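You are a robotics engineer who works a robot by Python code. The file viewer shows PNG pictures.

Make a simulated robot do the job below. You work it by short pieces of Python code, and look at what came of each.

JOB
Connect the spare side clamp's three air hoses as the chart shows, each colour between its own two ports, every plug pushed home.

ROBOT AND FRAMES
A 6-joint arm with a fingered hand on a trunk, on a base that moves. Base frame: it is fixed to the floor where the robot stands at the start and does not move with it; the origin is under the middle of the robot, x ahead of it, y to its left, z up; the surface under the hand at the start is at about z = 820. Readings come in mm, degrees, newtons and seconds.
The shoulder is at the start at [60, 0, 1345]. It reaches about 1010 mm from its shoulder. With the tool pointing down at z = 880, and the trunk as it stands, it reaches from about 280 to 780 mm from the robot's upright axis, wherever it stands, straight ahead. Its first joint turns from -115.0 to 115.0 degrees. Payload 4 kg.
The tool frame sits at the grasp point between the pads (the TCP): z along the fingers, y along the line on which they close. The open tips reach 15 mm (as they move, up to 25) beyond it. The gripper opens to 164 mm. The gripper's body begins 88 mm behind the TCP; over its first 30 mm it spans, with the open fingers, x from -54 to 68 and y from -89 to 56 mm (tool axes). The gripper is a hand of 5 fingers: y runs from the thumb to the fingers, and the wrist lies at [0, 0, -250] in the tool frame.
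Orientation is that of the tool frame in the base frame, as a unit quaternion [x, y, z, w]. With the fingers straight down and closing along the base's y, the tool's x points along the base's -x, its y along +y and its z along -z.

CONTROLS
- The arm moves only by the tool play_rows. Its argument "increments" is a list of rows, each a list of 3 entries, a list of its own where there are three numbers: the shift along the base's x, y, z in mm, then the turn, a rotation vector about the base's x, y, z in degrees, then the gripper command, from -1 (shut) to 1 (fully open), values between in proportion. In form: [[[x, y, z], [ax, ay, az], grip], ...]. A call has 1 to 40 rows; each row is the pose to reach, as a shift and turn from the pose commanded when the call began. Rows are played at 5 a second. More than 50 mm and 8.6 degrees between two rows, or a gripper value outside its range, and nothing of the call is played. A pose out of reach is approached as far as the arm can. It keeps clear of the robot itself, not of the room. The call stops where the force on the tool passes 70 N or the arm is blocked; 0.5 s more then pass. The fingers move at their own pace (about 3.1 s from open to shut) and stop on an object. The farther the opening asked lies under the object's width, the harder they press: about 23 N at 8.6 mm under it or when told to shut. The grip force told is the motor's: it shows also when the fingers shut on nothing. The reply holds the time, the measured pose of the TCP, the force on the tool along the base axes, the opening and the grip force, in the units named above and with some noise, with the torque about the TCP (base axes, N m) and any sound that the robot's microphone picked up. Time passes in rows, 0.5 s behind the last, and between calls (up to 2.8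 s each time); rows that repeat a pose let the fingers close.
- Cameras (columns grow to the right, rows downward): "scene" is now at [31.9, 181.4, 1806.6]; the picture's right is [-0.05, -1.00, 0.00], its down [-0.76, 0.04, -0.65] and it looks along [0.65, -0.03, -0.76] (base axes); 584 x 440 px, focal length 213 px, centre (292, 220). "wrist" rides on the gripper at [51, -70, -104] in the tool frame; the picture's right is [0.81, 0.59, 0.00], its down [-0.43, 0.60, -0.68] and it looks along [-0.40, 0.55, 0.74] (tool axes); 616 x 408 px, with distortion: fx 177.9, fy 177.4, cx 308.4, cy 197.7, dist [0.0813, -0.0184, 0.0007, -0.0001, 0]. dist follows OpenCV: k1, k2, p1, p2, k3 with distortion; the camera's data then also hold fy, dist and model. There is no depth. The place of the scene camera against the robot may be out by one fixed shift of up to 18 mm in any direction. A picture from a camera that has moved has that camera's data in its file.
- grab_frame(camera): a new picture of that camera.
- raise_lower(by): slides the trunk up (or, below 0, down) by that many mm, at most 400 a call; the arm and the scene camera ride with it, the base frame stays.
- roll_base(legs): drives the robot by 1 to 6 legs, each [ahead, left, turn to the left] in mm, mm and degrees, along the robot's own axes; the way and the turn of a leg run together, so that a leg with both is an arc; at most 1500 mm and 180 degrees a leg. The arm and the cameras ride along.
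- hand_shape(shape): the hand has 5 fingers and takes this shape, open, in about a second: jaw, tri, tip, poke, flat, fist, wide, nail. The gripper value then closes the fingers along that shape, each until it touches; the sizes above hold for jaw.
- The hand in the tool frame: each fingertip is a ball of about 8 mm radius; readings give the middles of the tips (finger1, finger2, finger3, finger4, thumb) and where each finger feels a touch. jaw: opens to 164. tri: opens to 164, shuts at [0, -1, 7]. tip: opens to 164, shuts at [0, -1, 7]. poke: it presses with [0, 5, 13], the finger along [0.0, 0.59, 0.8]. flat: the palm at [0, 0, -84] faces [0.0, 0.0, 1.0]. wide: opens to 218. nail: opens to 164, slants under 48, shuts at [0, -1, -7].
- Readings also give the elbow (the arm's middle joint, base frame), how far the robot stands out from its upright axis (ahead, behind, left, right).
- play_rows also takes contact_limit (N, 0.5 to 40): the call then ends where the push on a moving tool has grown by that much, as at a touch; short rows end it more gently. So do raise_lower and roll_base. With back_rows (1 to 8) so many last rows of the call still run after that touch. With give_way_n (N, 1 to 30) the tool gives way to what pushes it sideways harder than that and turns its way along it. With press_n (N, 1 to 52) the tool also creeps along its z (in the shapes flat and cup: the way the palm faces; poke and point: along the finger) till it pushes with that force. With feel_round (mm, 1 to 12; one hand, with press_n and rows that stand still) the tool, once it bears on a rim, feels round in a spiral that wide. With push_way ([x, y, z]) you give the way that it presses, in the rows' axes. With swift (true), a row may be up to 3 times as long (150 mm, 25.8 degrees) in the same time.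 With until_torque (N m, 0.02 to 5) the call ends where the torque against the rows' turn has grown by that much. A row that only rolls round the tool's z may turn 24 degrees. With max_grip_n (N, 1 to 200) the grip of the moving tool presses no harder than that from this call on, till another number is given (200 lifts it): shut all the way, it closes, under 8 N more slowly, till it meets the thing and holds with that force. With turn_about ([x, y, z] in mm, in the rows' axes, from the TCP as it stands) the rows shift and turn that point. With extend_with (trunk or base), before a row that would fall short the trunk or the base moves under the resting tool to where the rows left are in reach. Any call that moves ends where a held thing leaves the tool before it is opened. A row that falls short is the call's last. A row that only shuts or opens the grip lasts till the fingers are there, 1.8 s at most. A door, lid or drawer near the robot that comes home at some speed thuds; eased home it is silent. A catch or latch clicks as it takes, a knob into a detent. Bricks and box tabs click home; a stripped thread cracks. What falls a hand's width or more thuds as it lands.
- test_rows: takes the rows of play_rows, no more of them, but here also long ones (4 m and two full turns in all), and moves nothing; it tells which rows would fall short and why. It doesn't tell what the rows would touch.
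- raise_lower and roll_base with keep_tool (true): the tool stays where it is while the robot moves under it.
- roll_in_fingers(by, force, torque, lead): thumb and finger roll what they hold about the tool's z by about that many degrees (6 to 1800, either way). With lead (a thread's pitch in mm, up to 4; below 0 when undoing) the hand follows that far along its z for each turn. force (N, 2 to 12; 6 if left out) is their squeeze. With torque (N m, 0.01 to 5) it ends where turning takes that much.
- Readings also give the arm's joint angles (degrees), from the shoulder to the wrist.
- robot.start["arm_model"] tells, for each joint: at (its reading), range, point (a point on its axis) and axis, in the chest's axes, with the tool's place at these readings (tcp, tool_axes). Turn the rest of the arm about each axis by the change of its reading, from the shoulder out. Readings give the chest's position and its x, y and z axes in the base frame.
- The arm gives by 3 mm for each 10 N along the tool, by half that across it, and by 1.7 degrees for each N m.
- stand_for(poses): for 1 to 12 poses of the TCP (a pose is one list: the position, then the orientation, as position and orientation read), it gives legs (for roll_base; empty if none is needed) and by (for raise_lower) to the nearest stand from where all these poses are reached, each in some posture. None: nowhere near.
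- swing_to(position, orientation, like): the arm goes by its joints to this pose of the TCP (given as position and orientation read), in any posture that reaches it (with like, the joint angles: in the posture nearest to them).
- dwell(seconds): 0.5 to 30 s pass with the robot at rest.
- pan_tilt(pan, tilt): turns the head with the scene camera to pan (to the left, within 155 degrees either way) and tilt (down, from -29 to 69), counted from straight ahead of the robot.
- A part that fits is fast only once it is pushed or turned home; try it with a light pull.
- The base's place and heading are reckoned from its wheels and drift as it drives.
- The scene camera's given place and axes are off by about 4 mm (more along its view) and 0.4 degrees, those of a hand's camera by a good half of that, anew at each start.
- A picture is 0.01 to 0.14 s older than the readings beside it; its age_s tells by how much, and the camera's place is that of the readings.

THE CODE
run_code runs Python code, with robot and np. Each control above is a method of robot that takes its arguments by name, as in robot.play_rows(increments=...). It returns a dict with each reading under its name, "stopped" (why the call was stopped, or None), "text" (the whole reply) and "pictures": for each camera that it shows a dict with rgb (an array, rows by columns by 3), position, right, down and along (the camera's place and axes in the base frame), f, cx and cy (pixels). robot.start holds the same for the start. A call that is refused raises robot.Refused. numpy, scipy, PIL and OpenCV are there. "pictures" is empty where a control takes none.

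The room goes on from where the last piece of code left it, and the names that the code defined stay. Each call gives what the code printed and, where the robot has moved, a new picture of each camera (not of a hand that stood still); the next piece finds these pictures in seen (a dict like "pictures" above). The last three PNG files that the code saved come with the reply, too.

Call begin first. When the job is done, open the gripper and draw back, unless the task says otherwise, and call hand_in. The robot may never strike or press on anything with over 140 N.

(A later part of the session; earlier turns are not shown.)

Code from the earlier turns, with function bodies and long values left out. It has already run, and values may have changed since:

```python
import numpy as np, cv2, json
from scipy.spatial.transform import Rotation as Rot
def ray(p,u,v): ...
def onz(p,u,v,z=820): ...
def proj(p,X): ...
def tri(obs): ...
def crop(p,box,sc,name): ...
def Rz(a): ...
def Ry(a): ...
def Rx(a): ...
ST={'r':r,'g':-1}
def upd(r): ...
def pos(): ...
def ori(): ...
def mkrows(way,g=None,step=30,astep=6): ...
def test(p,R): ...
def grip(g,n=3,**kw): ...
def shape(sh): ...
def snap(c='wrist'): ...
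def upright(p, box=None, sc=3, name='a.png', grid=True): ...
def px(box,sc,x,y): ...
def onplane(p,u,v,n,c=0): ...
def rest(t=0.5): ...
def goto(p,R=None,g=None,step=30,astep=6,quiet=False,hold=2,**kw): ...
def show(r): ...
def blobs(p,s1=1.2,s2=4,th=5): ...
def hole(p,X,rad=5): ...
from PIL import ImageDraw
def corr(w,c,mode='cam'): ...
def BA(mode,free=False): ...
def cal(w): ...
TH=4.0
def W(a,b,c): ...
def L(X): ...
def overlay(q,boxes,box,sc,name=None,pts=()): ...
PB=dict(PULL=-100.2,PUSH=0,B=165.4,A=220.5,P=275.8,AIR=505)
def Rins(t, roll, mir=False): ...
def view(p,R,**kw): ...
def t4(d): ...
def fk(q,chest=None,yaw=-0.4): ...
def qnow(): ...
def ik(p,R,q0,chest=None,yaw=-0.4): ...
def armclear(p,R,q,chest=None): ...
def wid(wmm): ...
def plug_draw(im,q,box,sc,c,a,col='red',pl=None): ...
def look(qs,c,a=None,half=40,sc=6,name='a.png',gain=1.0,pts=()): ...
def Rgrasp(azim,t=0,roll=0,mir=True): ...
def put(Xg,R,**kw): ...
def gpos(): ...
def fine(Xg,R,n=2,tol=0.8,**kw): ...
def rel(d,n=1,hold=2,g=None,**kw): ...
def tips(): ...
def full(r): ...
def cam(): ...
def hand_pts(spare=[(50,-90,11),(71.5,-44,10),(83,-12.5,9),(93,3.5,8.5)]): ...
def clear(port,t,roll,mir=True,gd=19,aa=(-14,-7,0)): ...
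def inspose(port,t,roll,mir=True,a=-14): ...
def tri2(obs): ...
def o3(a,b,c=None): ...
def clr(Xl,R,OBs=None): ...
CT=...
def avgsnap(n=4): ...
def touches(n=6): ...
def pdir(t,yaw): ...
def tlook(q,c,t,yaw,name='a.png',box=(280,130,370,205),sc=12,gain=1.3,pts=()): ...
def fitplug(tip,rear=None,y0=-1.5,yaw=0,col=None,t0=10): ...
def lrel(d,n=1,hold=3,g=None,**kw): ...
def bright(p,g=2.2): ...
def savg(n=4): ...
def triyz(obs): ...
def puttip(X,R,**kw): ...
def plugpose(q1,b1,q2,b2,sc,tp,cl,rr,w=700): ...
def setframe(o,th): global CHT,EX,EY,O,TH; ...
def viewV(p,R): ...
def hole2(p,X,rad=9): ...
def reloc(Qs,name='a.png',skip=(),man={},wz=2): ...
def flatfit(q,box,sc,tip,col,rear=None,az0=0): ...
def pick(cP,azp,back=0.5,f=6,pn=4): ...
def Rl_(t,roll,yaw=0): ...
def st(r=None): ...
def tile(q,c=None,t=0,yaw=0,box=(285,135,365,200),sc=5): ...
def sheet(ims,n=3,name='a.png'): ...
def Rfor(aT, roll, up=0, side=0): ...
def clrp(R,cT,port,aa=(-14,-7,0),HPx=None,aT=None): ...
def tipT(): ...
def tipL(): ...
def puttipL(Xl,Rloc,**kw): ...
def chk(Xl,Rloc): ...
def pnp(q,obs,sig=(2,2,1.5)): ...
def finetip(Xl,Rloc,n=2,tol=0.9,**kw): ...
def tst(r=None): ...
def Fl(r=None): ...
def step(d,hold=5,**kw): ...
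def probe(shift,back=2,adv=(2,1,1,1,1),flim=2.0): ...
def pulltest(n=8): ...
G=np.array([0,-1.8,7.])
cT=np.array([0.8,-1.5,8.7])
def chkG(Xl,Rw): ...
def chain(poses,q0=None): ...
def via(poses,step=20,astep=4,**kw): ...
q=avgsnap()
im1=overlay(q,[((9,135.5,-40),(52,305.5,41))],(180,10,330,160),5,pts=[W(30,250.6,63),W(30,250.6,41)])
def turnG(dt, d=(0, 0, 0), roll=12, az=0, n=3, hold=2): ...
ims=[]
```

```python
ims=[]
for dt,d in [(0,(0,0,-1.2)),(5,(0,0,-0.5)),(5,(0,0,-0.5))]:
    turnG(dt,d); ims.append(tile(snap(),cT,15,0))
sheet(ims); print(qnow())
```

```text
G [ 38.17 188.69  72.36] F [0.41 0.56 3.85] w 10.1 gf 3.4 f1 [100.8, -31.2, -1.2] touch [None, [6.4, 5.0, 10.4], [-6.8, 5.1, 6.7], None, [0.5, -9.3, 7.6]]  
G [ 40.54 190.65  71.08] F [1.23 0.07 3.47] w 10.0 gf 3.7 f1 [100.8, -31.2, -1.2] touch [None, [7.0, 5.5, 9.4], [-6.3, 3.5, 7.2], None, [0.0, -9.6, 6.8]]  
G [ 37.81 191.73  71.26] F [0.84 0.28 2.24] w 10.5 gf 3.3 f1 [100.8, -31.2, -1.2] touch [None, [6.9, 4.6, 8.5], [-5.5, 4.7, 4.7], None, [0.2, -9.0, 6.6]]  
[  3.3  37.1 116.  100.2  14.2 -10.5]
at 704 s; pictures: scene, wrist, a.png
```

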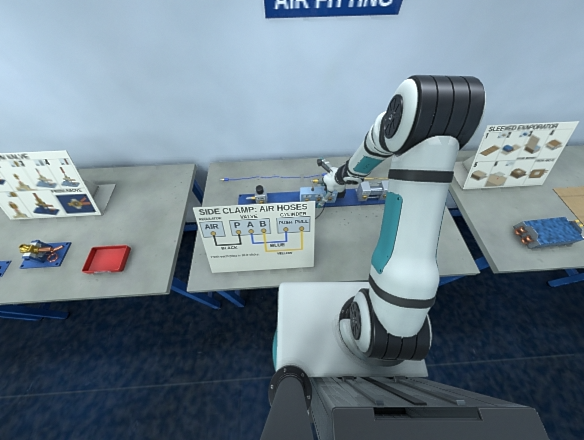

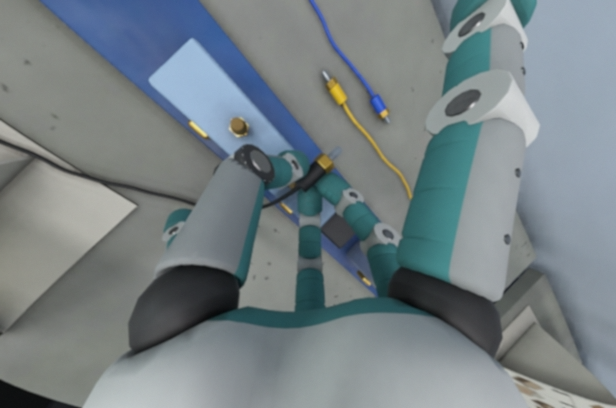

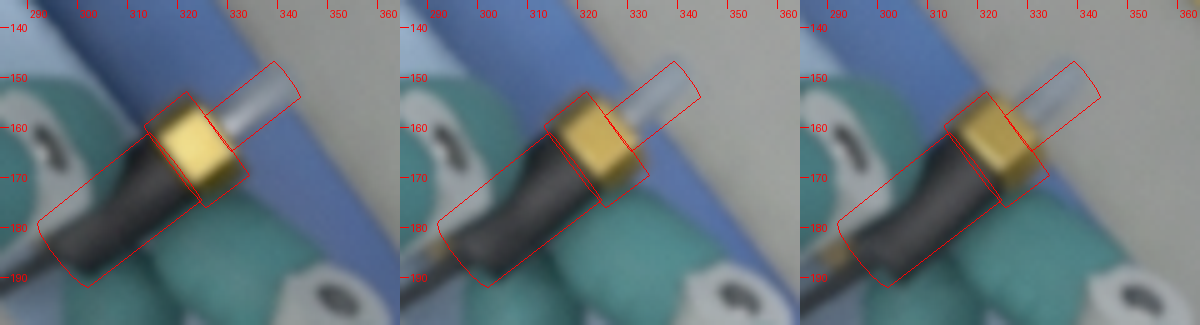

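```python
turnG(5,(0,0,-0.6))
q=avgsnap(); tlook(q,(0.8,-1.5,7),30,0)
```

```text
G [ 39.15 192.15  69.  ] F [0.59 0.16 2.  ] w 10.6 gf 3.0 f1 [100.8, -31.2, -1.2] touch [None, [5.4, 6.8, 8.3], [-4.6, 4.7, 4.8], None, [-0.2, -8.6, 6.8]]
at 705 s; pictures: scene, wrist, a.png
```

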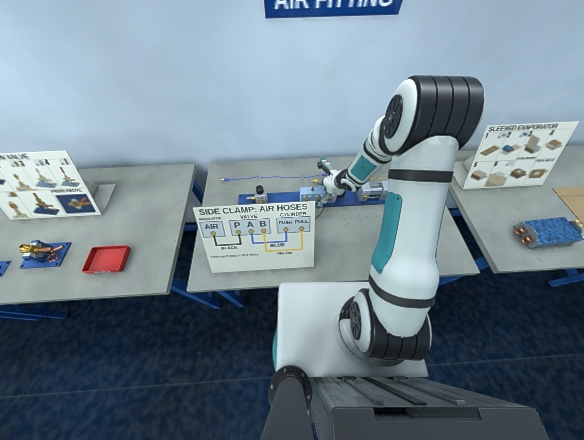

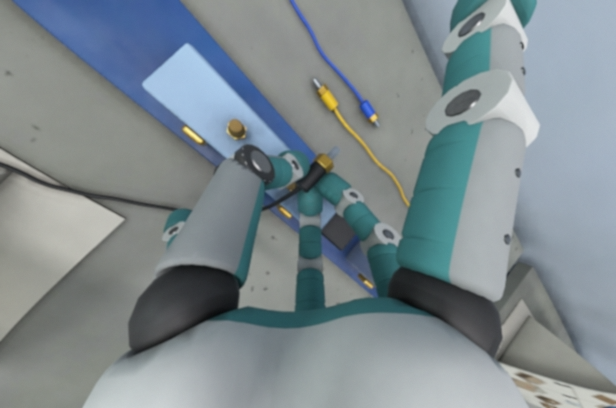

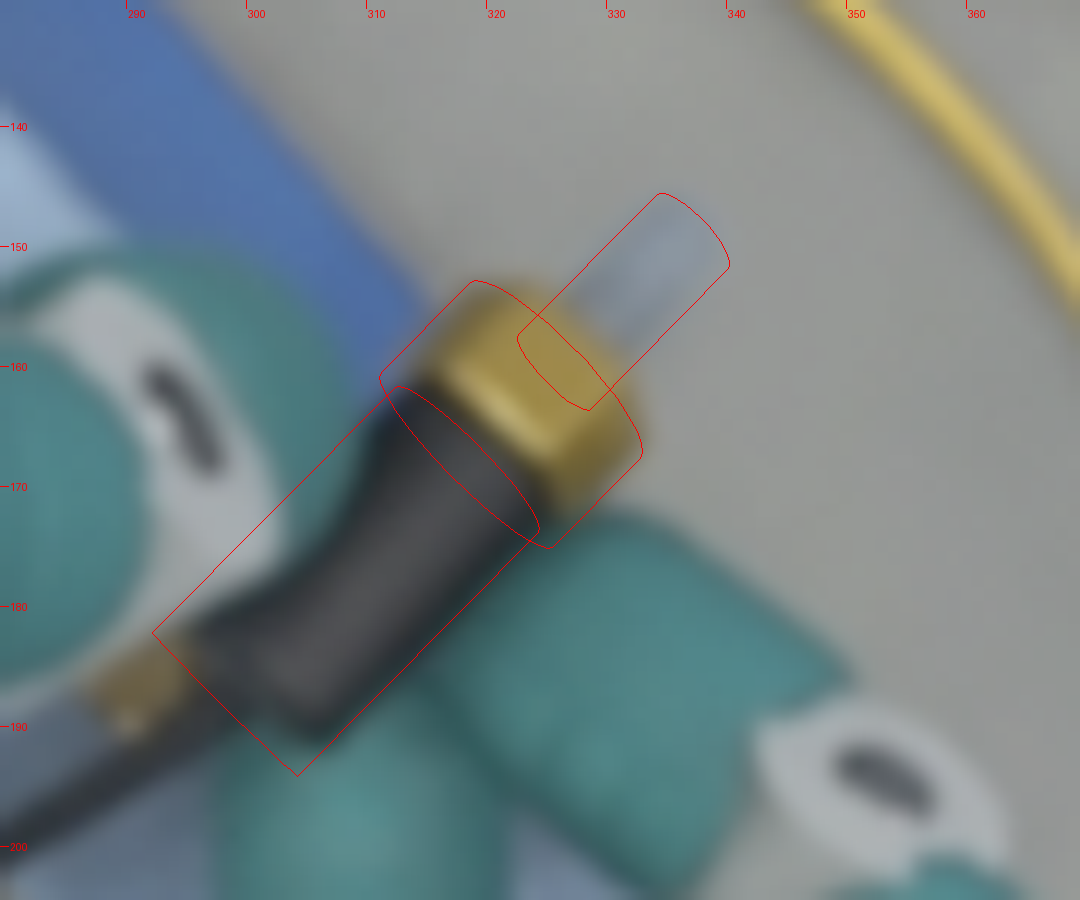

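```python
grip(-1,n=6,max_grip_n=6); st()
lrel([0,0,20],n=5)
q=avgsnap(); tlook(q,(1.5,-1.5,7),30,0); print(touches())
```

```text
G [ 39.15 192.15  68.8 ] F [ 0.18 -0.14  1.24] w 11.6 gf 6.0 f1 [91.6, -29.9, 3.9] touch [None, [6.0, 5.9, 8.4], [-5.0, 5.6, 4.9], None, [-0.3, -8.7, 5.9]]  
G [ 38.83 191.76  89.3 ] F [ 0.2   0.55 -0.17] w 12.1 gf 6.4 f1 [88.7, -28.8, 5.3] touch [None, [6.6, 6.0, 8.4], [-5.2, 5.0, 5.6], None, [0.8, -7.4, 5.5]]  
[[ 5.88  5.97  7.95]
 [-4.97  4.95  5.  ]
 [-0.08 -8.03  6.42]]
at 712 s; pictures: scene, wrist, a.png
```

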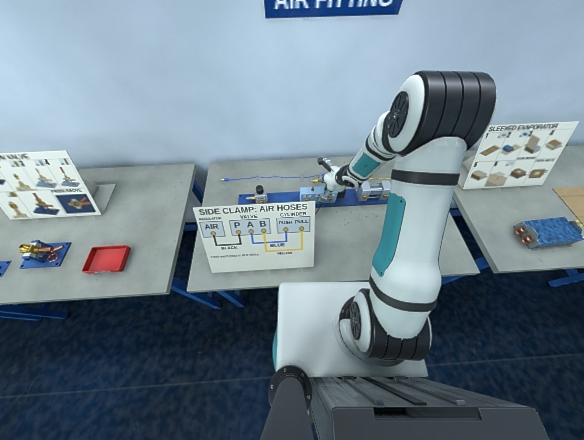

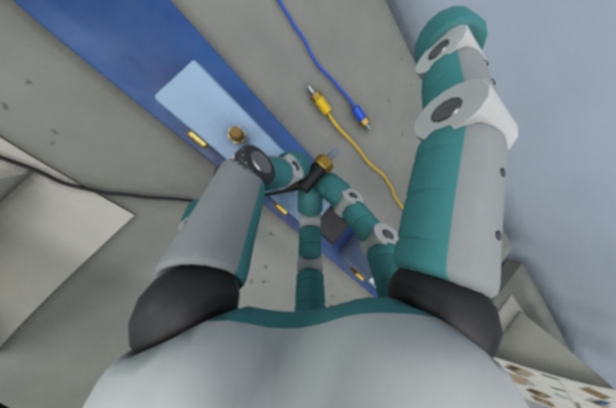

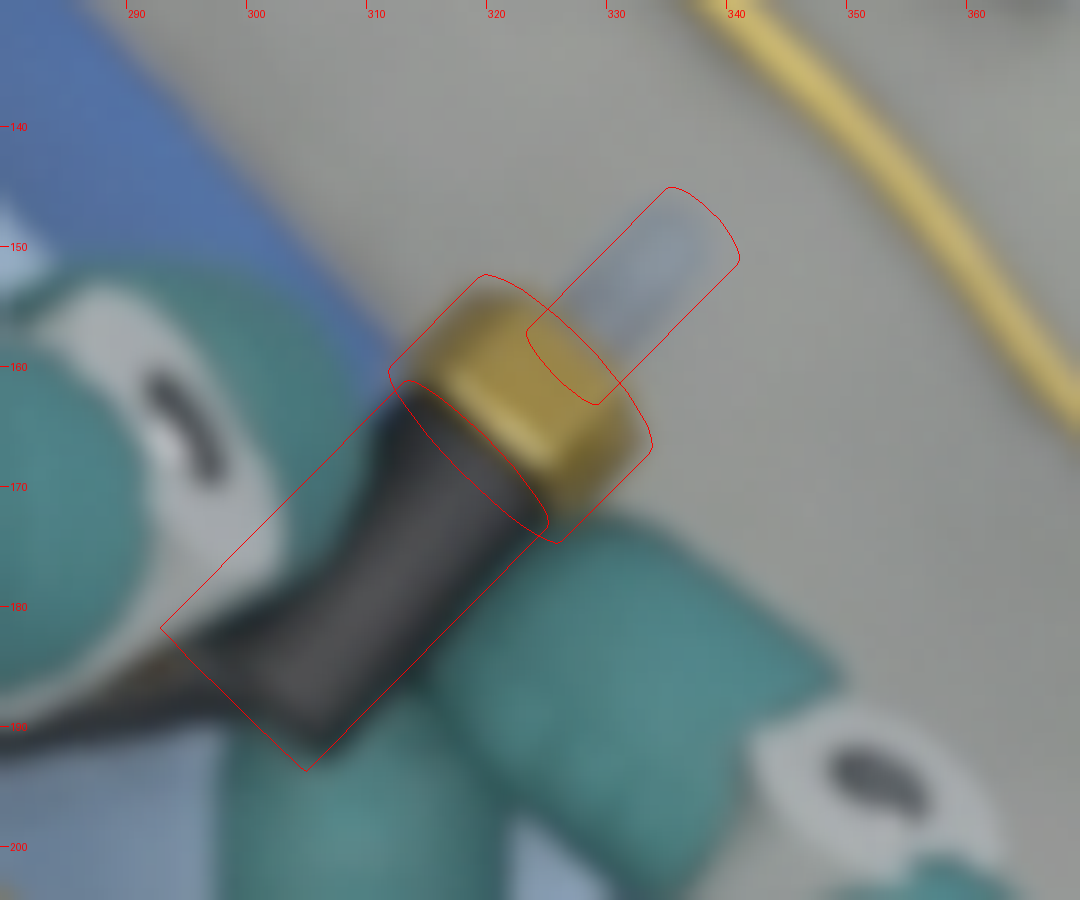

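```python
print(ST['r']['fingertips'])
for yw in (0,3):
    c_,t_=fitplug((336.8,148.6),rear=(299,187.3),col=(322.3,163.8),yaw=yw,t0=30)
cT,tt=fitplug((336.8,148.6),rear=(299,187.3),col=(322.3,163.8),yaw=1,t0=30); aT=pdir(tt,1)
for roll in (20,25,28): print(roll,clrp(Rfor(aT,roll),cT,'P',aa=(-14,-7,0,3),aT=aT).round(1),chk((0,PB['P'],0),Rfor(aT,roll)))
```

```text
[[88.7, -28.8, 5.3], [8.2, 11.4, 7.0], [-6.0, 9.8, 6.0], [-88.9, -28.7, 5.3], [0.2, -13.8, 7.5]]
c [ 1.23 -1.5   7.53] t 30.7 tip [27.88 -1.5  23.37] res [ 0.01  0.09 -0.13  0.21  0.05 -0.27  0.02]
c [ 1.57 -1.5   7.91] t 34.1 tip [27.2  -0.16 25.3 ] res [-0.19  0.67  0.1  -0.26  0.24 -0.36  0.1 ]
c [ 1.35 -1.5   7.65] t 32.0 tip [27.65 -1.04 24.05] res [-0.06  0.28 -0.05  0.06  0.12 -0.3   0.05]
20 [ 6.7 11.4 24.   2.7 19.2 87.3] (26, np.float64(0.0), array([ -4.,  45., 126., 144.,  29., -47.]))
25 [ 6.8 11.4 22.9  6.2 19.2 84. ] (30, np.float64(0.0), array([ -1.,  46., 125., 136.,  33., -40.]))
28 [ 3.4 11.4 22.4  8.5 19.2 82.2] (29, np.float64(0.0), array([  0.,  47., 125., 132.,  35., -36.]))
at 712 s; pictures: none, as the robot has not moved
```

```python
def tpath(pts,Rloc,dry=False,**kw):
    for Xl in pts:
        Rl=Rloc
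        if len(Xl)==2: Xl,Rl=Xl
        Gl=np.array(Xl)-Rl@(tipT()-G)
        print(Xl,chk(Xl,Rl),clr(Gl,Rl).round(0))
        if not dry:
            r=puttipL(Xl,Rl,quiet=True,hold=1,step=15,astep=3,**kw); print('    F',Fl(),r['stopped'] or '')
            if r['stopped']: return False
    return True
RI=Rfor(aT,25)
pts=[(-10,205,95),(-30,260,60),(-25,276,25),(-16,276,8)]
tpath(pts,RI,dry=True)
```

```text
(-10, 205, 95) (67, np.float64(0.0), array([ 10.,  30., 131., 108.,  29., -20.])) [80. 61. 67. 99. 72. 99.]
(-30, 260, 60) (18, np.float64(0.0), array([  2.,  34., 134., 129.,  31., -35.])) [48. 60. 72. 66. 69. 99.]
(-25, 276, 25) (23, np.float64(0.0), array([ -1.,  41., 131., 136.,  33., -40.])) [26. 52. 58. 31. 60. 99.]
(-16, 276, 8) (29, np.float64(0.0), array([ -1.,  44., 128., 137.,  34., -41.])) [15. 43. 41. 14. 51. 99.]
at 712 s; pictures: none, as the robot has not moved
```

```python
pts=[(-10,205,95),(-20,255,60),(-18,276,25),(-12,276,8)]
if tpath(pts,RI):
    finetip((-8,PB['P'],1),RI); tst()
q=avgsnap()
def portlook(q,port,name='a.png',box=(295,110,385,195),sc=11,gain=1.3):
    T=dict(CT); T['rgb']=(255*(q['rgb']/255.)**(1/gain)).astype(np.uint8)
    im=upright(T,box,sc,None); plug_draw(im,T,np.array(box),sc,cT,aT); d=ImageDraw.Draw(im)
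    P=lambda X:[((a-box[0]+.5)*sc,(b-box[1]+.5)*sc) for a,b in proj(q,np.array(X))]
    an=np.linspace(0,2*np.pi,25)
    for a_,r_ in ((0,8),(9,8),(0,3.5)):
        d.line(P([W(a_,PB[port]+r_*np.cos(x),r_*np.sin(x)) for x in an]),fill='lime')
    im.save(name)
portlook(q,'P')
```

```text
(-10, 205, 95) (67, np.float64(0.0), array([ 10.,  30., 131., 108.,  29., -20.])) [80. 61. 67. 99. 72. 99.]
    F [ 0.72  0.37 -0.1 ] 
(-20, 255, 60) (28, np.float64(0.0), array([  2.,  35., 132., 127.,  30., -33.])) [45. 50. 63. 66. 60. 99.]
    F [0.42 0.48 0.2 ] 
(-18, 276, 25) (28, np.float64(0.0), array([ -1.,  41., 130., 135.,  33., -39.])) [24. 45. 58. 31. 53. 99.]
    F [ 0.4   0.08 -0.2 ] 
(-12, 276, 8) (29, np.float64(0.0), array([ -1.,  44., 128., 137.,  33., -41.])) [15. 39. 40. 14. 47. 99.]
    F [-0.28  0.51  0.2 ] 
tip [ -8.06 275.1    0.72] ang [-0.05  0.27  0.14]
tip [ -8.06 275.1    0.72] G [-41.05 275.34   0.84] F [ 0.08 -0.09 -0.09] w 11.1 gf 5.6 f1 [88.7, -28.8, 5.3] touch [None, [5.9, 6.7, 7.6], [-5.0, 5.5, 5.0], None, [0.0, -7.4, 5.3]]
at 719 s; pictures: scene, wrist, a.png
```

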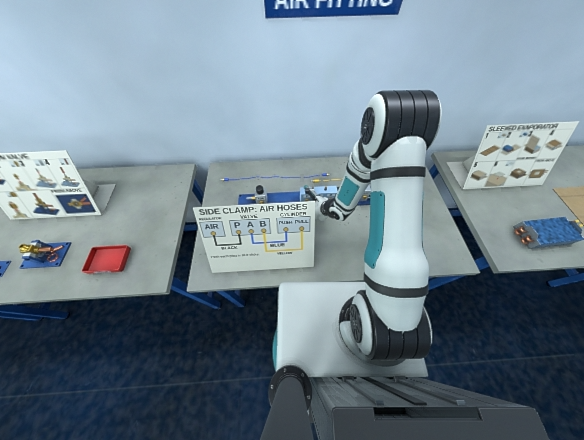

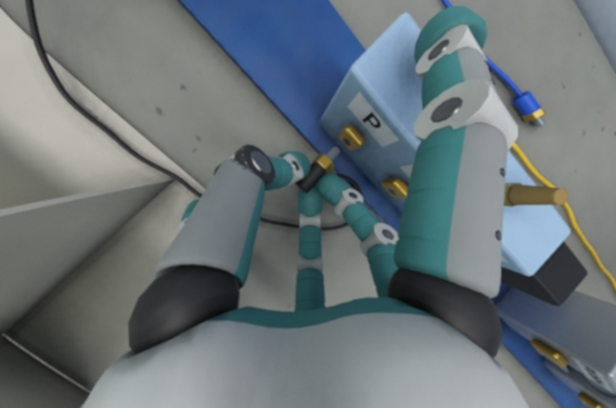

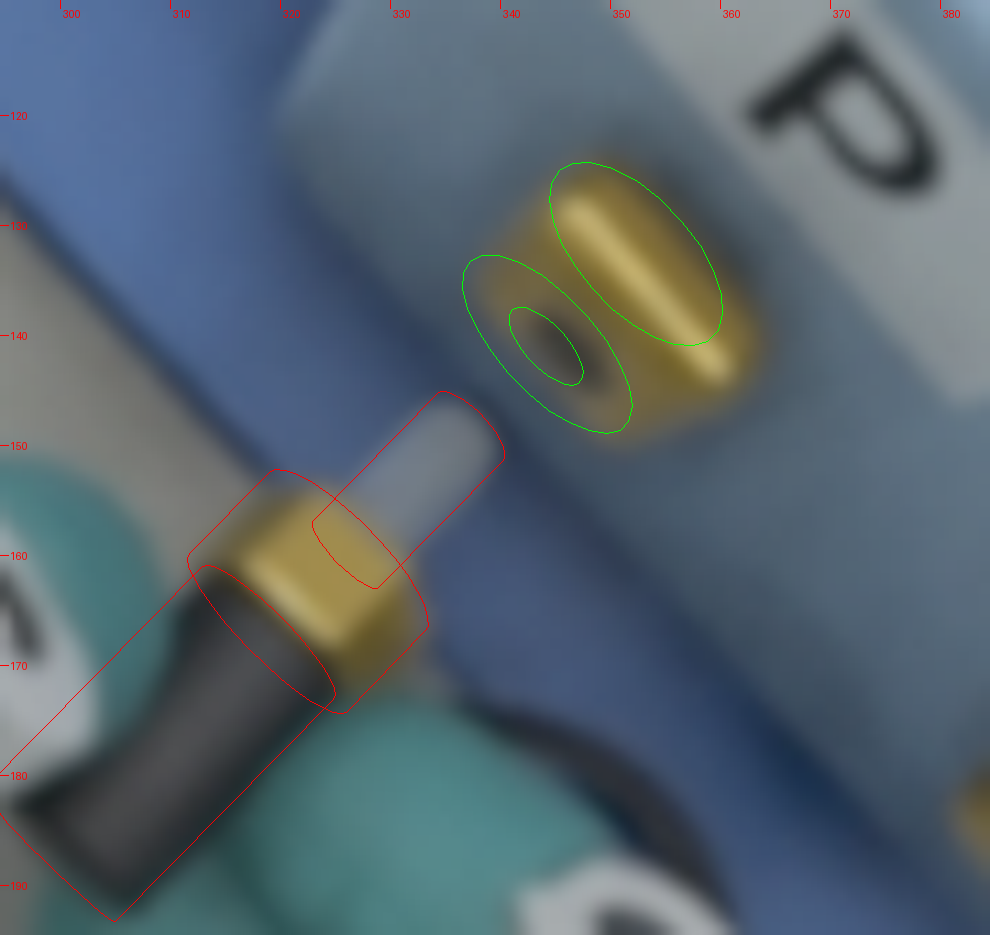

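```python
ims=[]
step([4,-0.8,0],hold=2); ims.append(tile(snap(),box=(305,120,385,190),sc=6))
for d in (2,1.5,1.3,1.3,1.3):
    step([d,0,0],hold=2); ims.append(tile(snap(),box=(305,120,385,190),sc=6))
    if abs(Fl()[0])>2: break
sheet(ims)
```

```text
tip [ -3.18 277.01   0.92] F [-0.05 -0.2   0.1 ] gf 6.1 w 11.1 [None, [6.0, 6.3, 7.8], [-4.8, 5.7, 5.2], None, [-0.1, -7.7, 6.7]]
tip [ -4.03 275.64   1.42] F [ 0.02 -0.35  0.2 ] gf 6.2 w 11.1 [None, [7.0, 5.6, 8.1], [-5.1, 5.0, 5.7], None, [-0.3, -7.5, 5.7]]
tip [ -1.21 276.03   0.52] F [ 0.25 -0.12 -0.21] gf 5.9 w 11.1 [None, [5.5, 6.6, 7.4], [-4.8, 4.8, 5.3], None, [-0.5, -7.9, 6.2]]
tip [ -0.39 276.6    1.52] F [0.31 0.16 0.24] gf 5.9 w 11.1 [None, [6.2, 5.2, 7.7], [-3.9, 5.7, 5.4], None, [0.4, -7.5, 6.2]]
tip [  1.08 275.81   1.14] F [-2.11 -0.05  0.46] gf 6.1 w 11.2 [None, [4.9, 5.2, 7.8], [-5.3, 5.0, 5.2], None, [-0.4, -8.1, 5.7]]
at 726 s; pictures: scene, wrist, a.png
```

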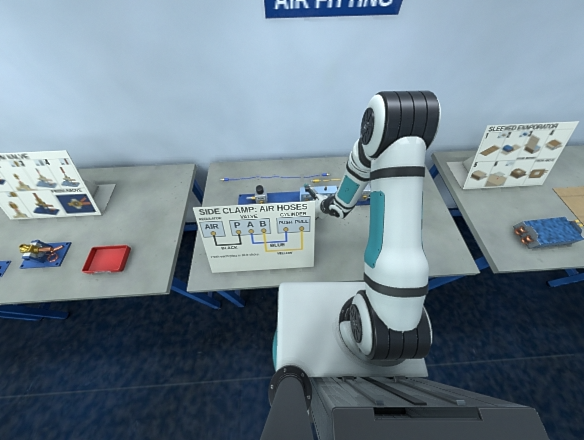

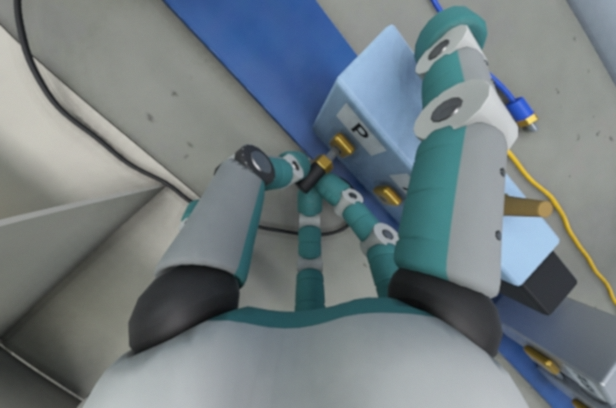

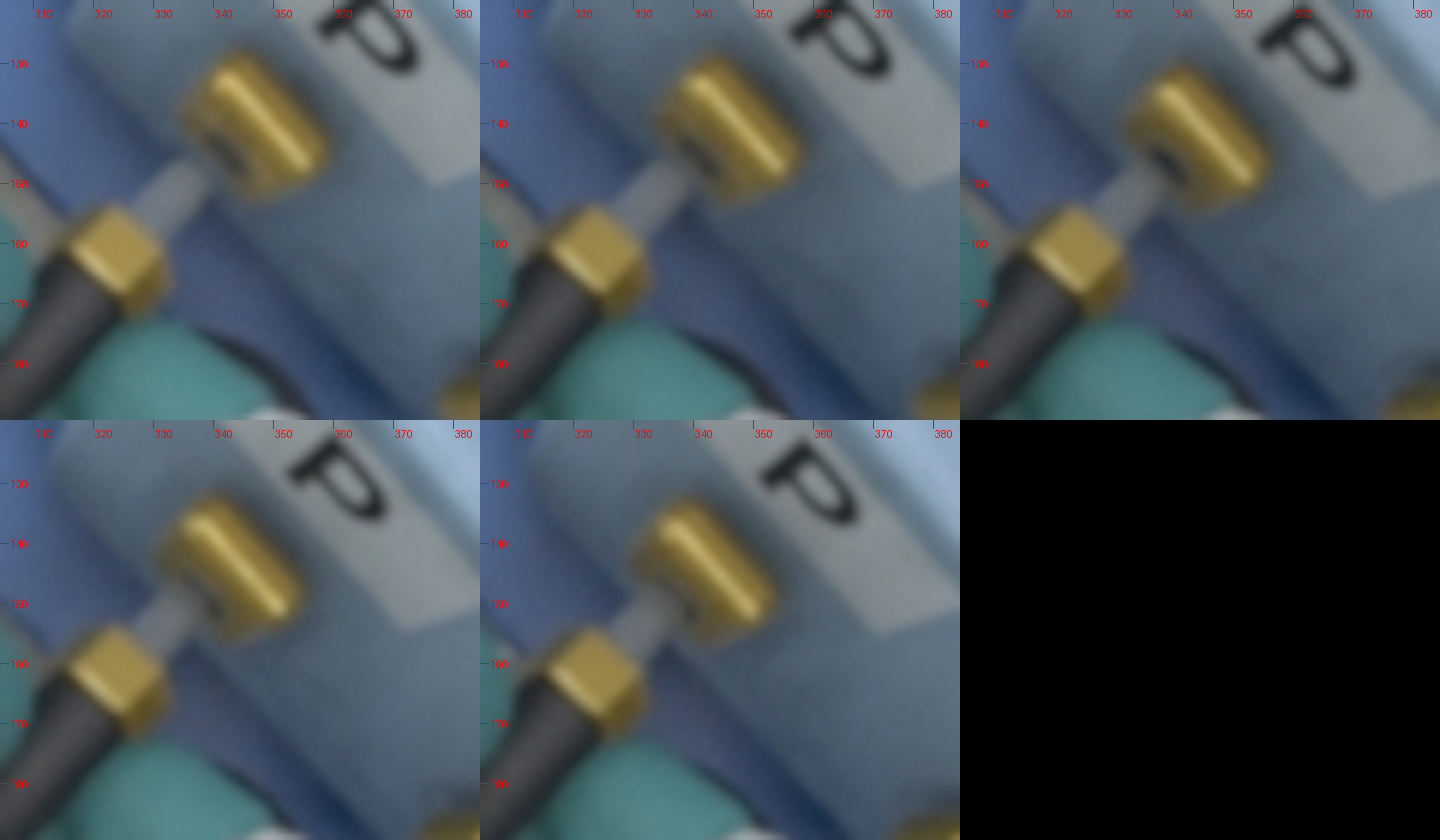

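```python
im=probe((-1.7,0),back=2.5,adv=(1.3,1.3,1.3,1.3))
q=avgsnap(); portlook(q,'P',box=(310,125,365,175),sc=18)
```

```text
tip [ -0.68 276.84   1.46] F [ 0.22  0.33 -0.12] gf 6.6 w 11.2 [None, [5.6, 5.9, 8.0], [-5.1, 4.5, 5.0], None, [0.3, -7.3, 6.4]]
tip [ -0.28 274.32   1.36] F [-0.12  0.22  0.  ] gf 5.7 w 11.2 [None, [6.2, 5.6, 8.1], [-5.6, 5.5, 5.0], None, [-0.5, -7.7, 4.4]]
tip [  0.21 274.1    0.36] F [-0.12 -0.17 -0.12] gf 6.5 w 11.2 [None, [5.8, 6.2, 8.1], [-5.3, 5.2, 4.9], None, [0.4, -7.8, 5.9]]
tip [  1.19 274.24   1.48] F [-2.64  0.3   0.38] gf 6.0 w 11.2 [None, [5.1, 5.2, 8.1], [-5.8, 5.8, 5.2], None, [0.5, -8.2, 6.3]]
at 731 s; pictures: scene, wrist, a.png
```

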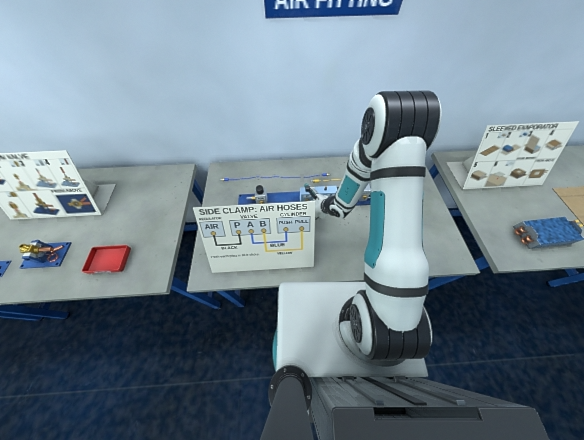

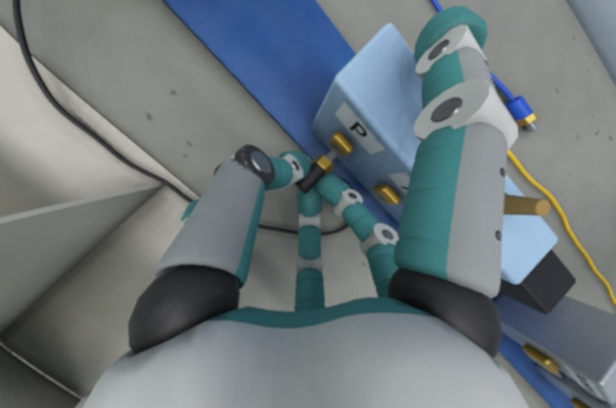

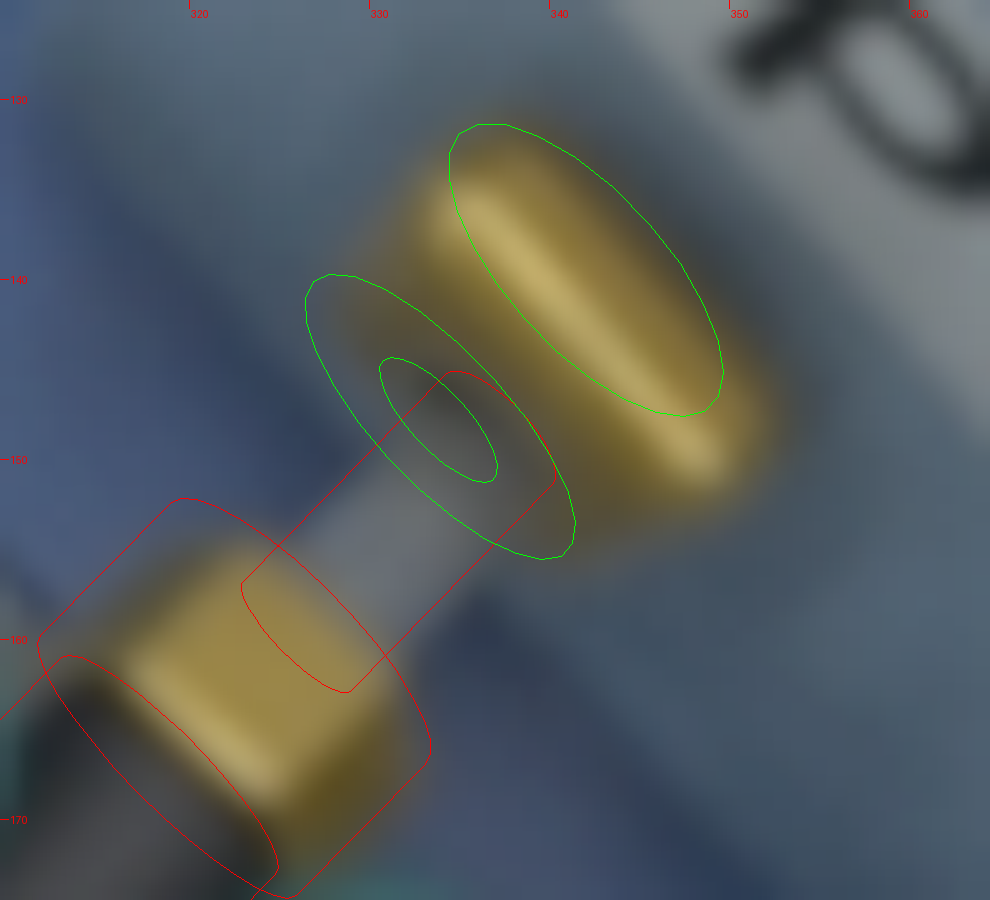

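```python
im=probe((0.6,1.8),back=2.5,adv=(1.3,1.3,1.3,1.3))
q=avgsnap(); portlook(q,'P',box=(310,125,365,175),sc=18)
```

```text
tip [ -1.19 273.84   2.12] F [ 0.5  -0.15 -0.19] gf 6.2 w 11.2 [None, [5.6, 6.3, 8.0], [-4.8, 5.2, 5.1], None, [-0.4, -8.1, 5.8]]
tip [  0.85 274.86   4.02] F [-0.07  0.4  -0.09] gf 5.8 w 11.2 [None, [5.9, 5.8, 7.4], [-4.6, 4.3, 4.6], None, [0.4, -7.9, 6.0]]
tip [  0.97 275.25   3.12] F [-0.2  -0.43 -0.09] gf 6.0 w 11.2 [None, [5.4, 6.4, 8.1], [-5.3, 5.0, 4.9], None, [0.5, -7.8, 6.0]]
tip [  2.03 274.96   3.88] F [-0.38  0.48  0.27] gf 5.9 w 11.2 [None, [4.6, 5.6, 8.4], [-5.2, 5.2, 5.8], None, [-0.2, -8.5, 7.5]]
tip [  3.36 275.61   3.98] F [-1.89 -0.06  0.77] gf 6.6 w 11.2 [None, [4.7, 5.5, 8.5], [-4.9, 5.1, 4.5], None, [-0.2, -7.6, 7.8]]
tip [  4.17 275.97   1.88] F [-3.38  0.13  0.25] gf 6.6 w 11.2 [None, [5.6, 6.3, 8.2], [-4.3, 5.2, 4.9], None, [0.7, -7.5, 6.3]]
at 739 s; pictures: scene, wrist, a.png
```

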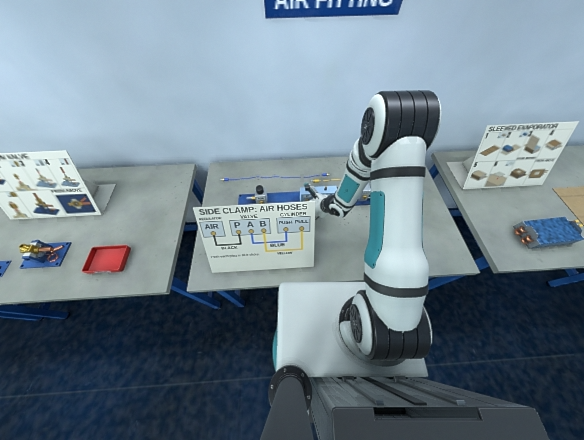

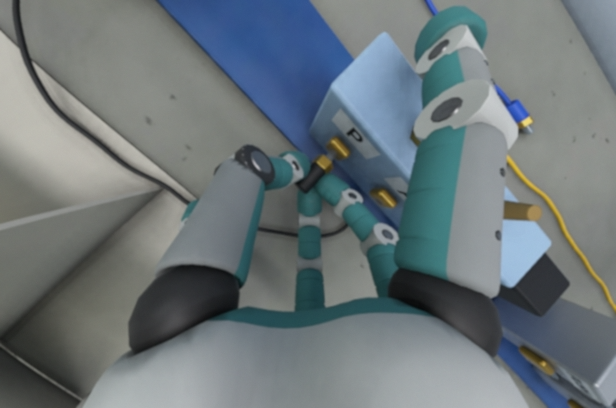

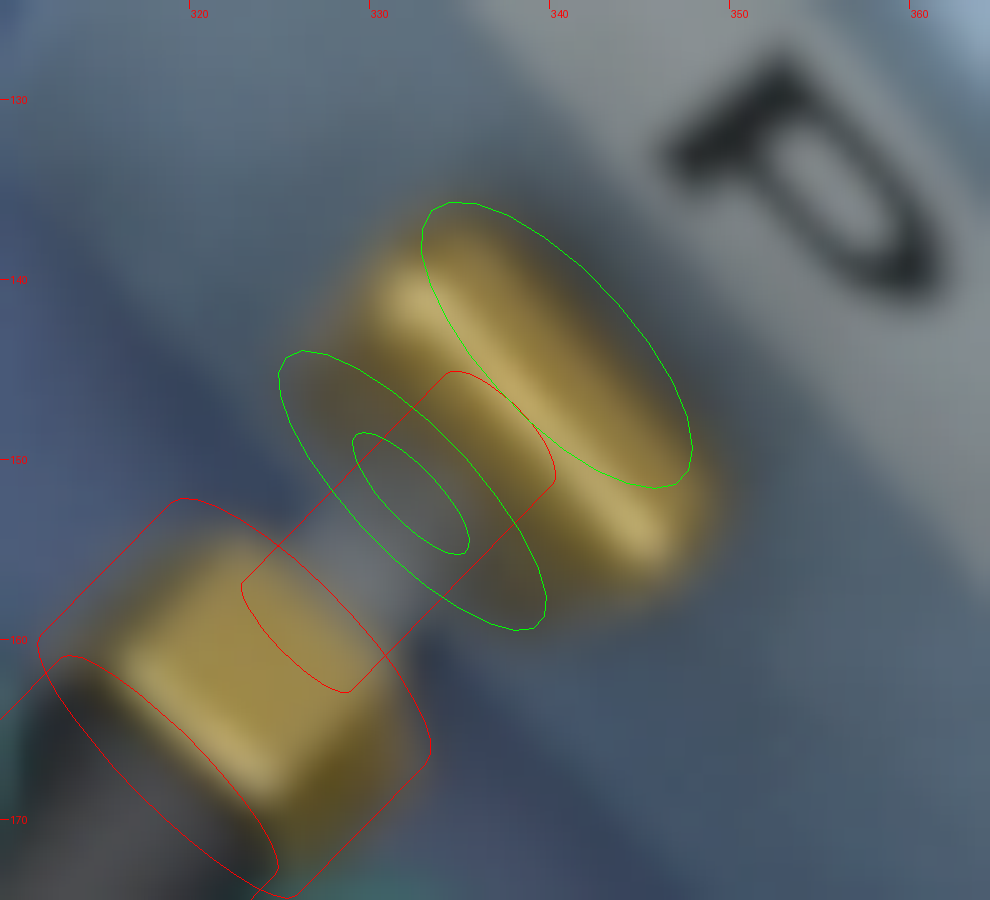

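```python
ims=[]
for f,n in ((12,2),(18,2)):
    grip(-1,n=3,max_grip_n=f)
    for i in range(n):
        r=step([1.3,0,0],hold=1); ims.append(tile(snap(),box=(295,125,375,195),sc=5))
sheet(ims,n=2)
```

```text
tip [  4.17 273.69   2.29] F [-4.5   0.61  0.31] gf 12.4 w 11.0 [None, [4.5, 6.1, 7.9], [-4.8, 4.8, 4.7], None, [-0.2, -8.7, 6.0]]
tip [  4.88 274.23   2.9 ] F [-6.33  0.83  0.83] gf 12.1 w 10.9 [None, [5.4, 5.9, 8.0], [-5.5, 5.1, 5.2], None, [0.2, -8.5, 5.8]]
tip [  5.38 274.21   2.9 ] F [-7.01  0.43  1.53] gf 17.9 w 11.4 [None, [4.8, 4.8, 7.7], [-5.3, 5.1, 5.1], None, [0.2, -8.1, 5.5]]
tip [  6.42 275.34   3.34] F [-8.08  0.24  0.88] gf 18.1 w 11.4 [None, [4.9, 6.1, 7.4], [-5.8, 4.7, 4.9], None, [0.1, -8.6, 6.3]]
at 745 s; pictures: scene, wrist, a.png
```

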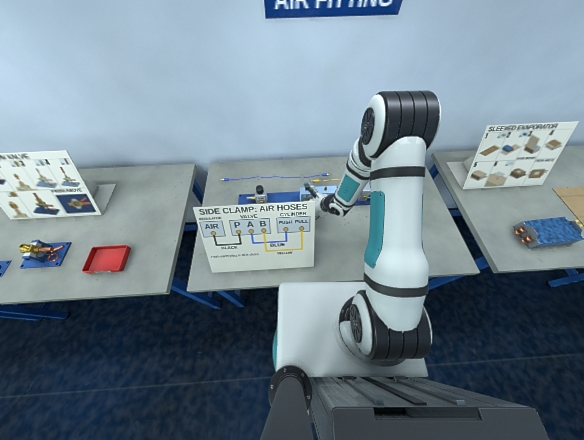

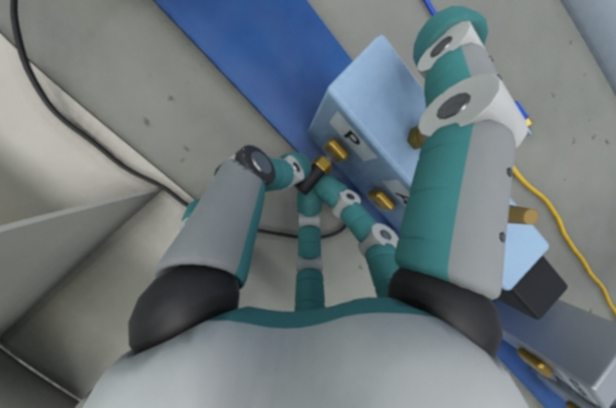

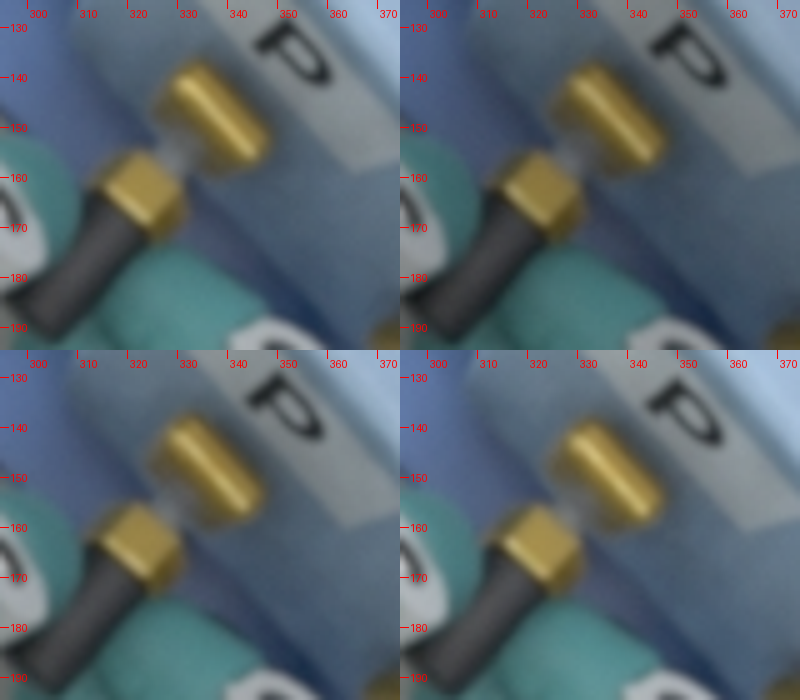

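```python
def pushin(n=6,d=1.4,fmax=24):
    ims=[]
    for i in range(n):
        dd=Rz(TH)@np.array([d,0,0]); rows=[[list(map(float,dd)),[0,0,0],float(ST['g'])]]*2
        r=upd(robot.play_rows(increments=rows)); txt=[l for l in r['text'].split('\n') if l.startswith('heard')]; s=r['stopped']
        r=rest(0.5); txt+=[l for l in r['text'].split('\n') if l.startswith('heard')]
        print('tip',tipL(),'F',Fl(),'gf',r['finger_force'],'w',r['gripper_width'],r['touch'],r['fingertips'][0],txt,s or '')
        ims.append(tile(snap(),box=(290,130,370,200),sc=5))
        t=r['touch']
        if txt or s or abs(Fl()[0])>fmax or t[0] is not None or t[3] is not None: break
    return ims
grip(-1,n=2,max_grip_n=200)
sheet(pushin(6))
```

```text
tip [  8.84 275.85   3.04] F [-8.31  1.06  0.75] gf 22.9 w 11.9 [None, [4.5, 6.1, 8.5], [-5.9, 4.6, 4.3], None, [0.2, -7.9, 6.3]] [88.7, -28.8, 5.3] [] 
tip [  9.36 276.13   2.71] F [-9.63  0.24  0.53] gf 22.7 w 11.9 [None, [3.4, 6.6, 6.7], [-6.6, 6.2, 4.2], None, [0.6, -7.4, 5.8]] [88.7, -28.8, 5.3] [] 
tip [  9.52 275.29   2.62] F [-12.05  -0.62   1.03] gf 22.7 w 11.9 [None, [4.2, 6.1, 7.7], [-6.0, 4.7, 4.6], None, [-0.6, -8.2, 5.8]] [88.7, -28.8, 5.3] [] 
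tip [  9.32 276.2    2.28] F [-15.54   1.58   0.01] gf 23.3 w 11.9 [None, [2.3, 4.4, 7.8], [-6.3, 5.2, 4.6], None, [-0.3, -7.7, 6.2]] [88.7, -28.8, 5.3] [] 
tip [  9.54 276.52   2.11] F [-16.8    0.74   1.18] gf 23.0 w 11.9 [None, [3.0, 5.4, 7.6], [-6.1, 5.2, 4.6], None, [-0.2, -7.6, 6.2]] [88.7, -28.8, 5.3] [] 
tip [  9.81 276.36   2.32] F [-18.14   1.69  -0.5 ] gf 23.3 w 11.9 [None, [3.4, 4.7, 7.2], [-6.2, 4.8, 4.3], None, [0.0, -8.6, 6.3]] [88.7, -28.8, 5.3] []
at 751 s; pictures: scene, wrist, a.png
```

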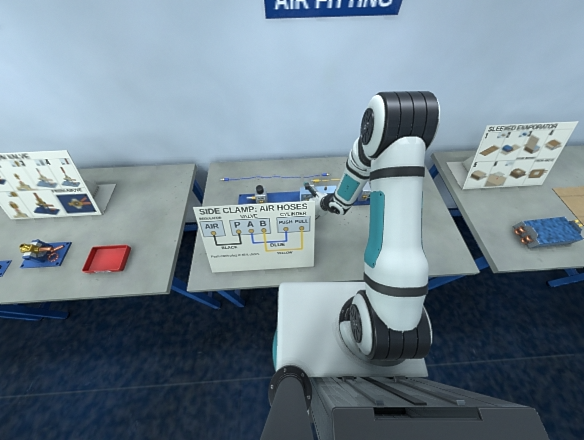

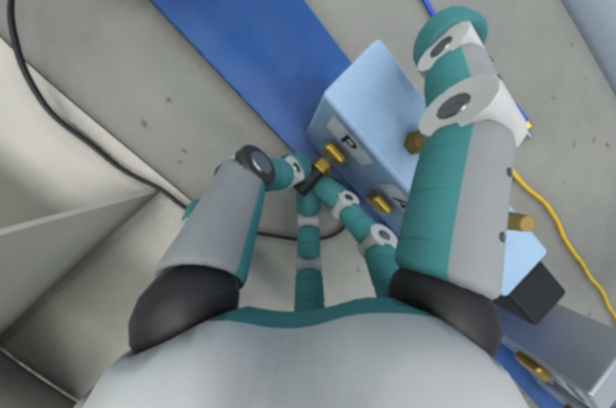

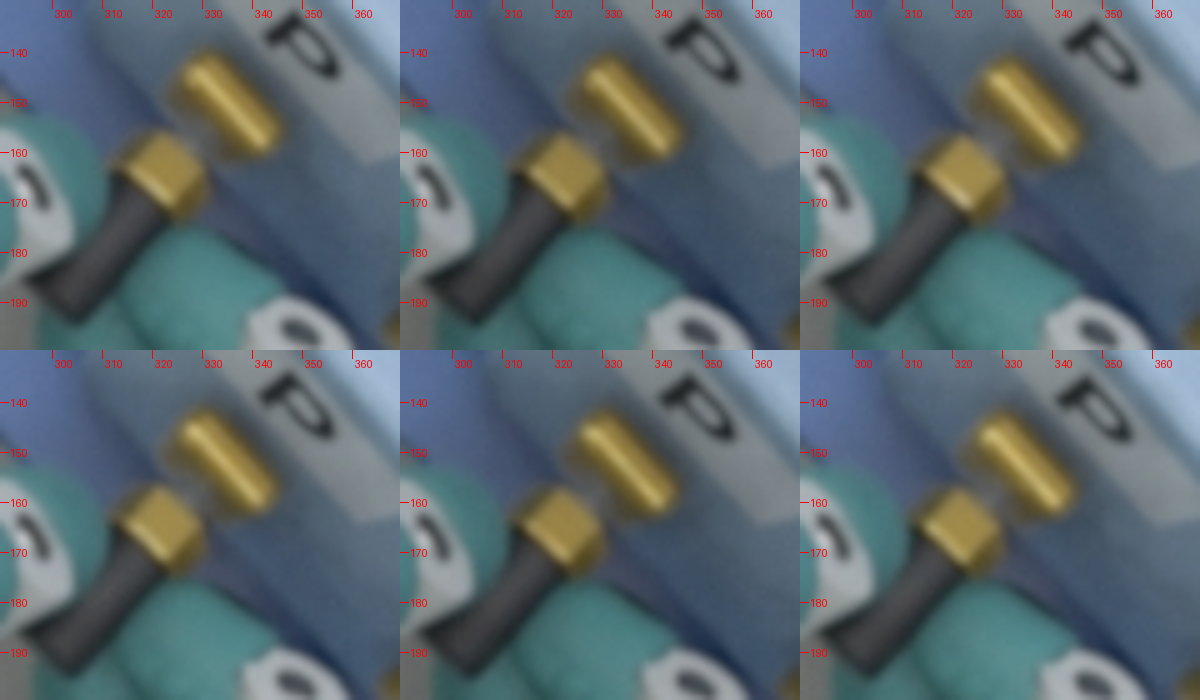

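```python
sheet(pushin(4,fmax=25),n=2); print(np.degrees(Rot.from_matrix(ori()@(Rz(TH)@RI).T).as_rotvec()),ST['r']['torque'])
```

```text
tip [ 10.19 275.85   2.12] F [-19.24   1.64   1.28] gf 22.7 w 11.9 [None, [1.7, 6.4, 6.9], [-6.3, 5.0, 4.6], None, [0.3, -7.8, 6.9]] [88.7, -28.8, 5.3] [] 
tip [ 12.21 276.37   1.52] F [-20.18   1.54   1.69] gf 23.2 w 11.9 [None, [2.2, 5.7, 5.9], [-6.4, 5.4, 4.8], None, [-0.1, -8.0, 5.7]] [88.7, -28.8, 5.3] [] 
tip [ 13.43 276.82   1.42] F [-20.37   1.68   1.08] gf 22.5 w 11.9 [None, [1.7, 6.1, 5.9], [-7.9, 4.4, 5.3], None, [-0.5, -8.0, 5.6]] [88.7, -28.8, 5.3] [] 
tip [ 13.64 276.53   1.68] F [-20.38   2.18   0.29] gf 22.8 w 11.9 [None, [1.9, 4.7, 5.9], [-8.4, 4.8, 5.1], None, [0.4, -7.9, 6.6]] [88.7, -28.8, 5.3] [] 
[-0.04  0.66  0.6 ] [0.0, 0.03, 0.16]
at 755 s; pictures: scene, wrist, a.png
```

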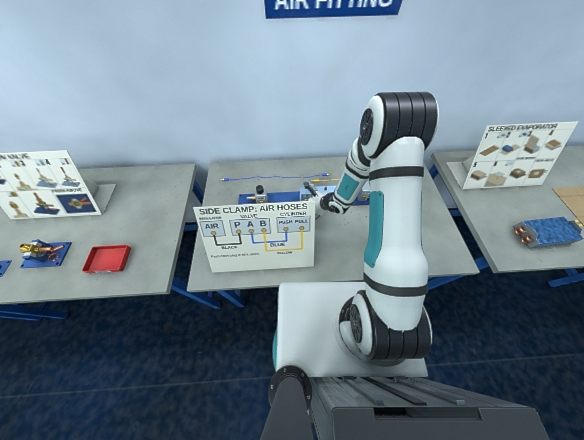

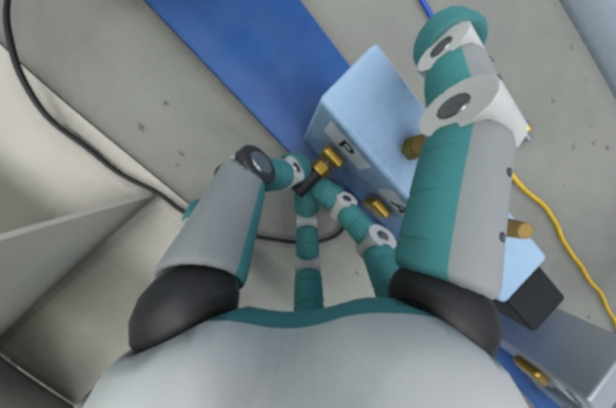

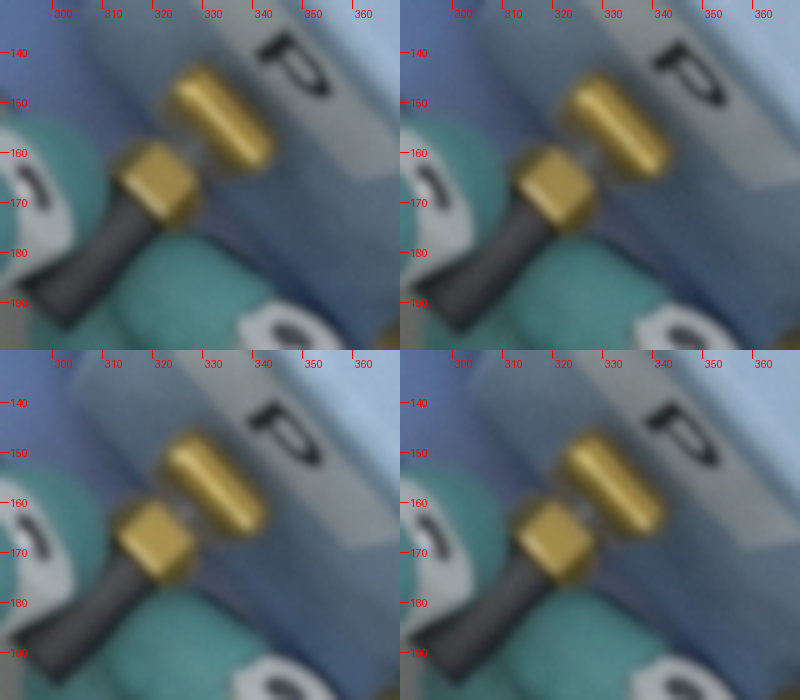

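```python
sheet(pushin(4,fmax=27),n=2); print(np.degrees(Rot.from_matrix(ori()@(Rz(TH)@RI).T).as_rotvec()),ST['r']['torque'])
```

```text
tip [ 15.25 277.05   1.7 ] F [-20.99   1.41   0.69] gf 23.1 w 11.9 [None, [1.2, 5.7, 6.2], [-8.1, 5.3, 5.3], None, [-1.5, -8.5, 5.8]] [88.7, -28.8, 5.3] [] 
tip [ 15.8  275.73   1.5 ] F [-21.28   1.49   0.6 ] gf 23.3 w 12.0 [None, [1.1, 5.5, 4.5], [-8.5, 5.2, 4.9], None, [-0.7, -8.3, 5.9]] [88.7, -28.8, 5.3] [] 
tip [ 18.77 276.98   1.76] F [-17.77   1.96   0.96] gf 22.8 w 12.0 [None, [0.1, 5.9, 4.9], [-8.2, 4.7, 5.3], None, [-0.5, -8.7, 6.2]] [88.7, -28.8, 5.3] ['heard: snap'] 
[-0.07  0.52  0.68] [0.02, -0.01, 0.13]
at 758 s; pictures: scene, wrist, a.png
```

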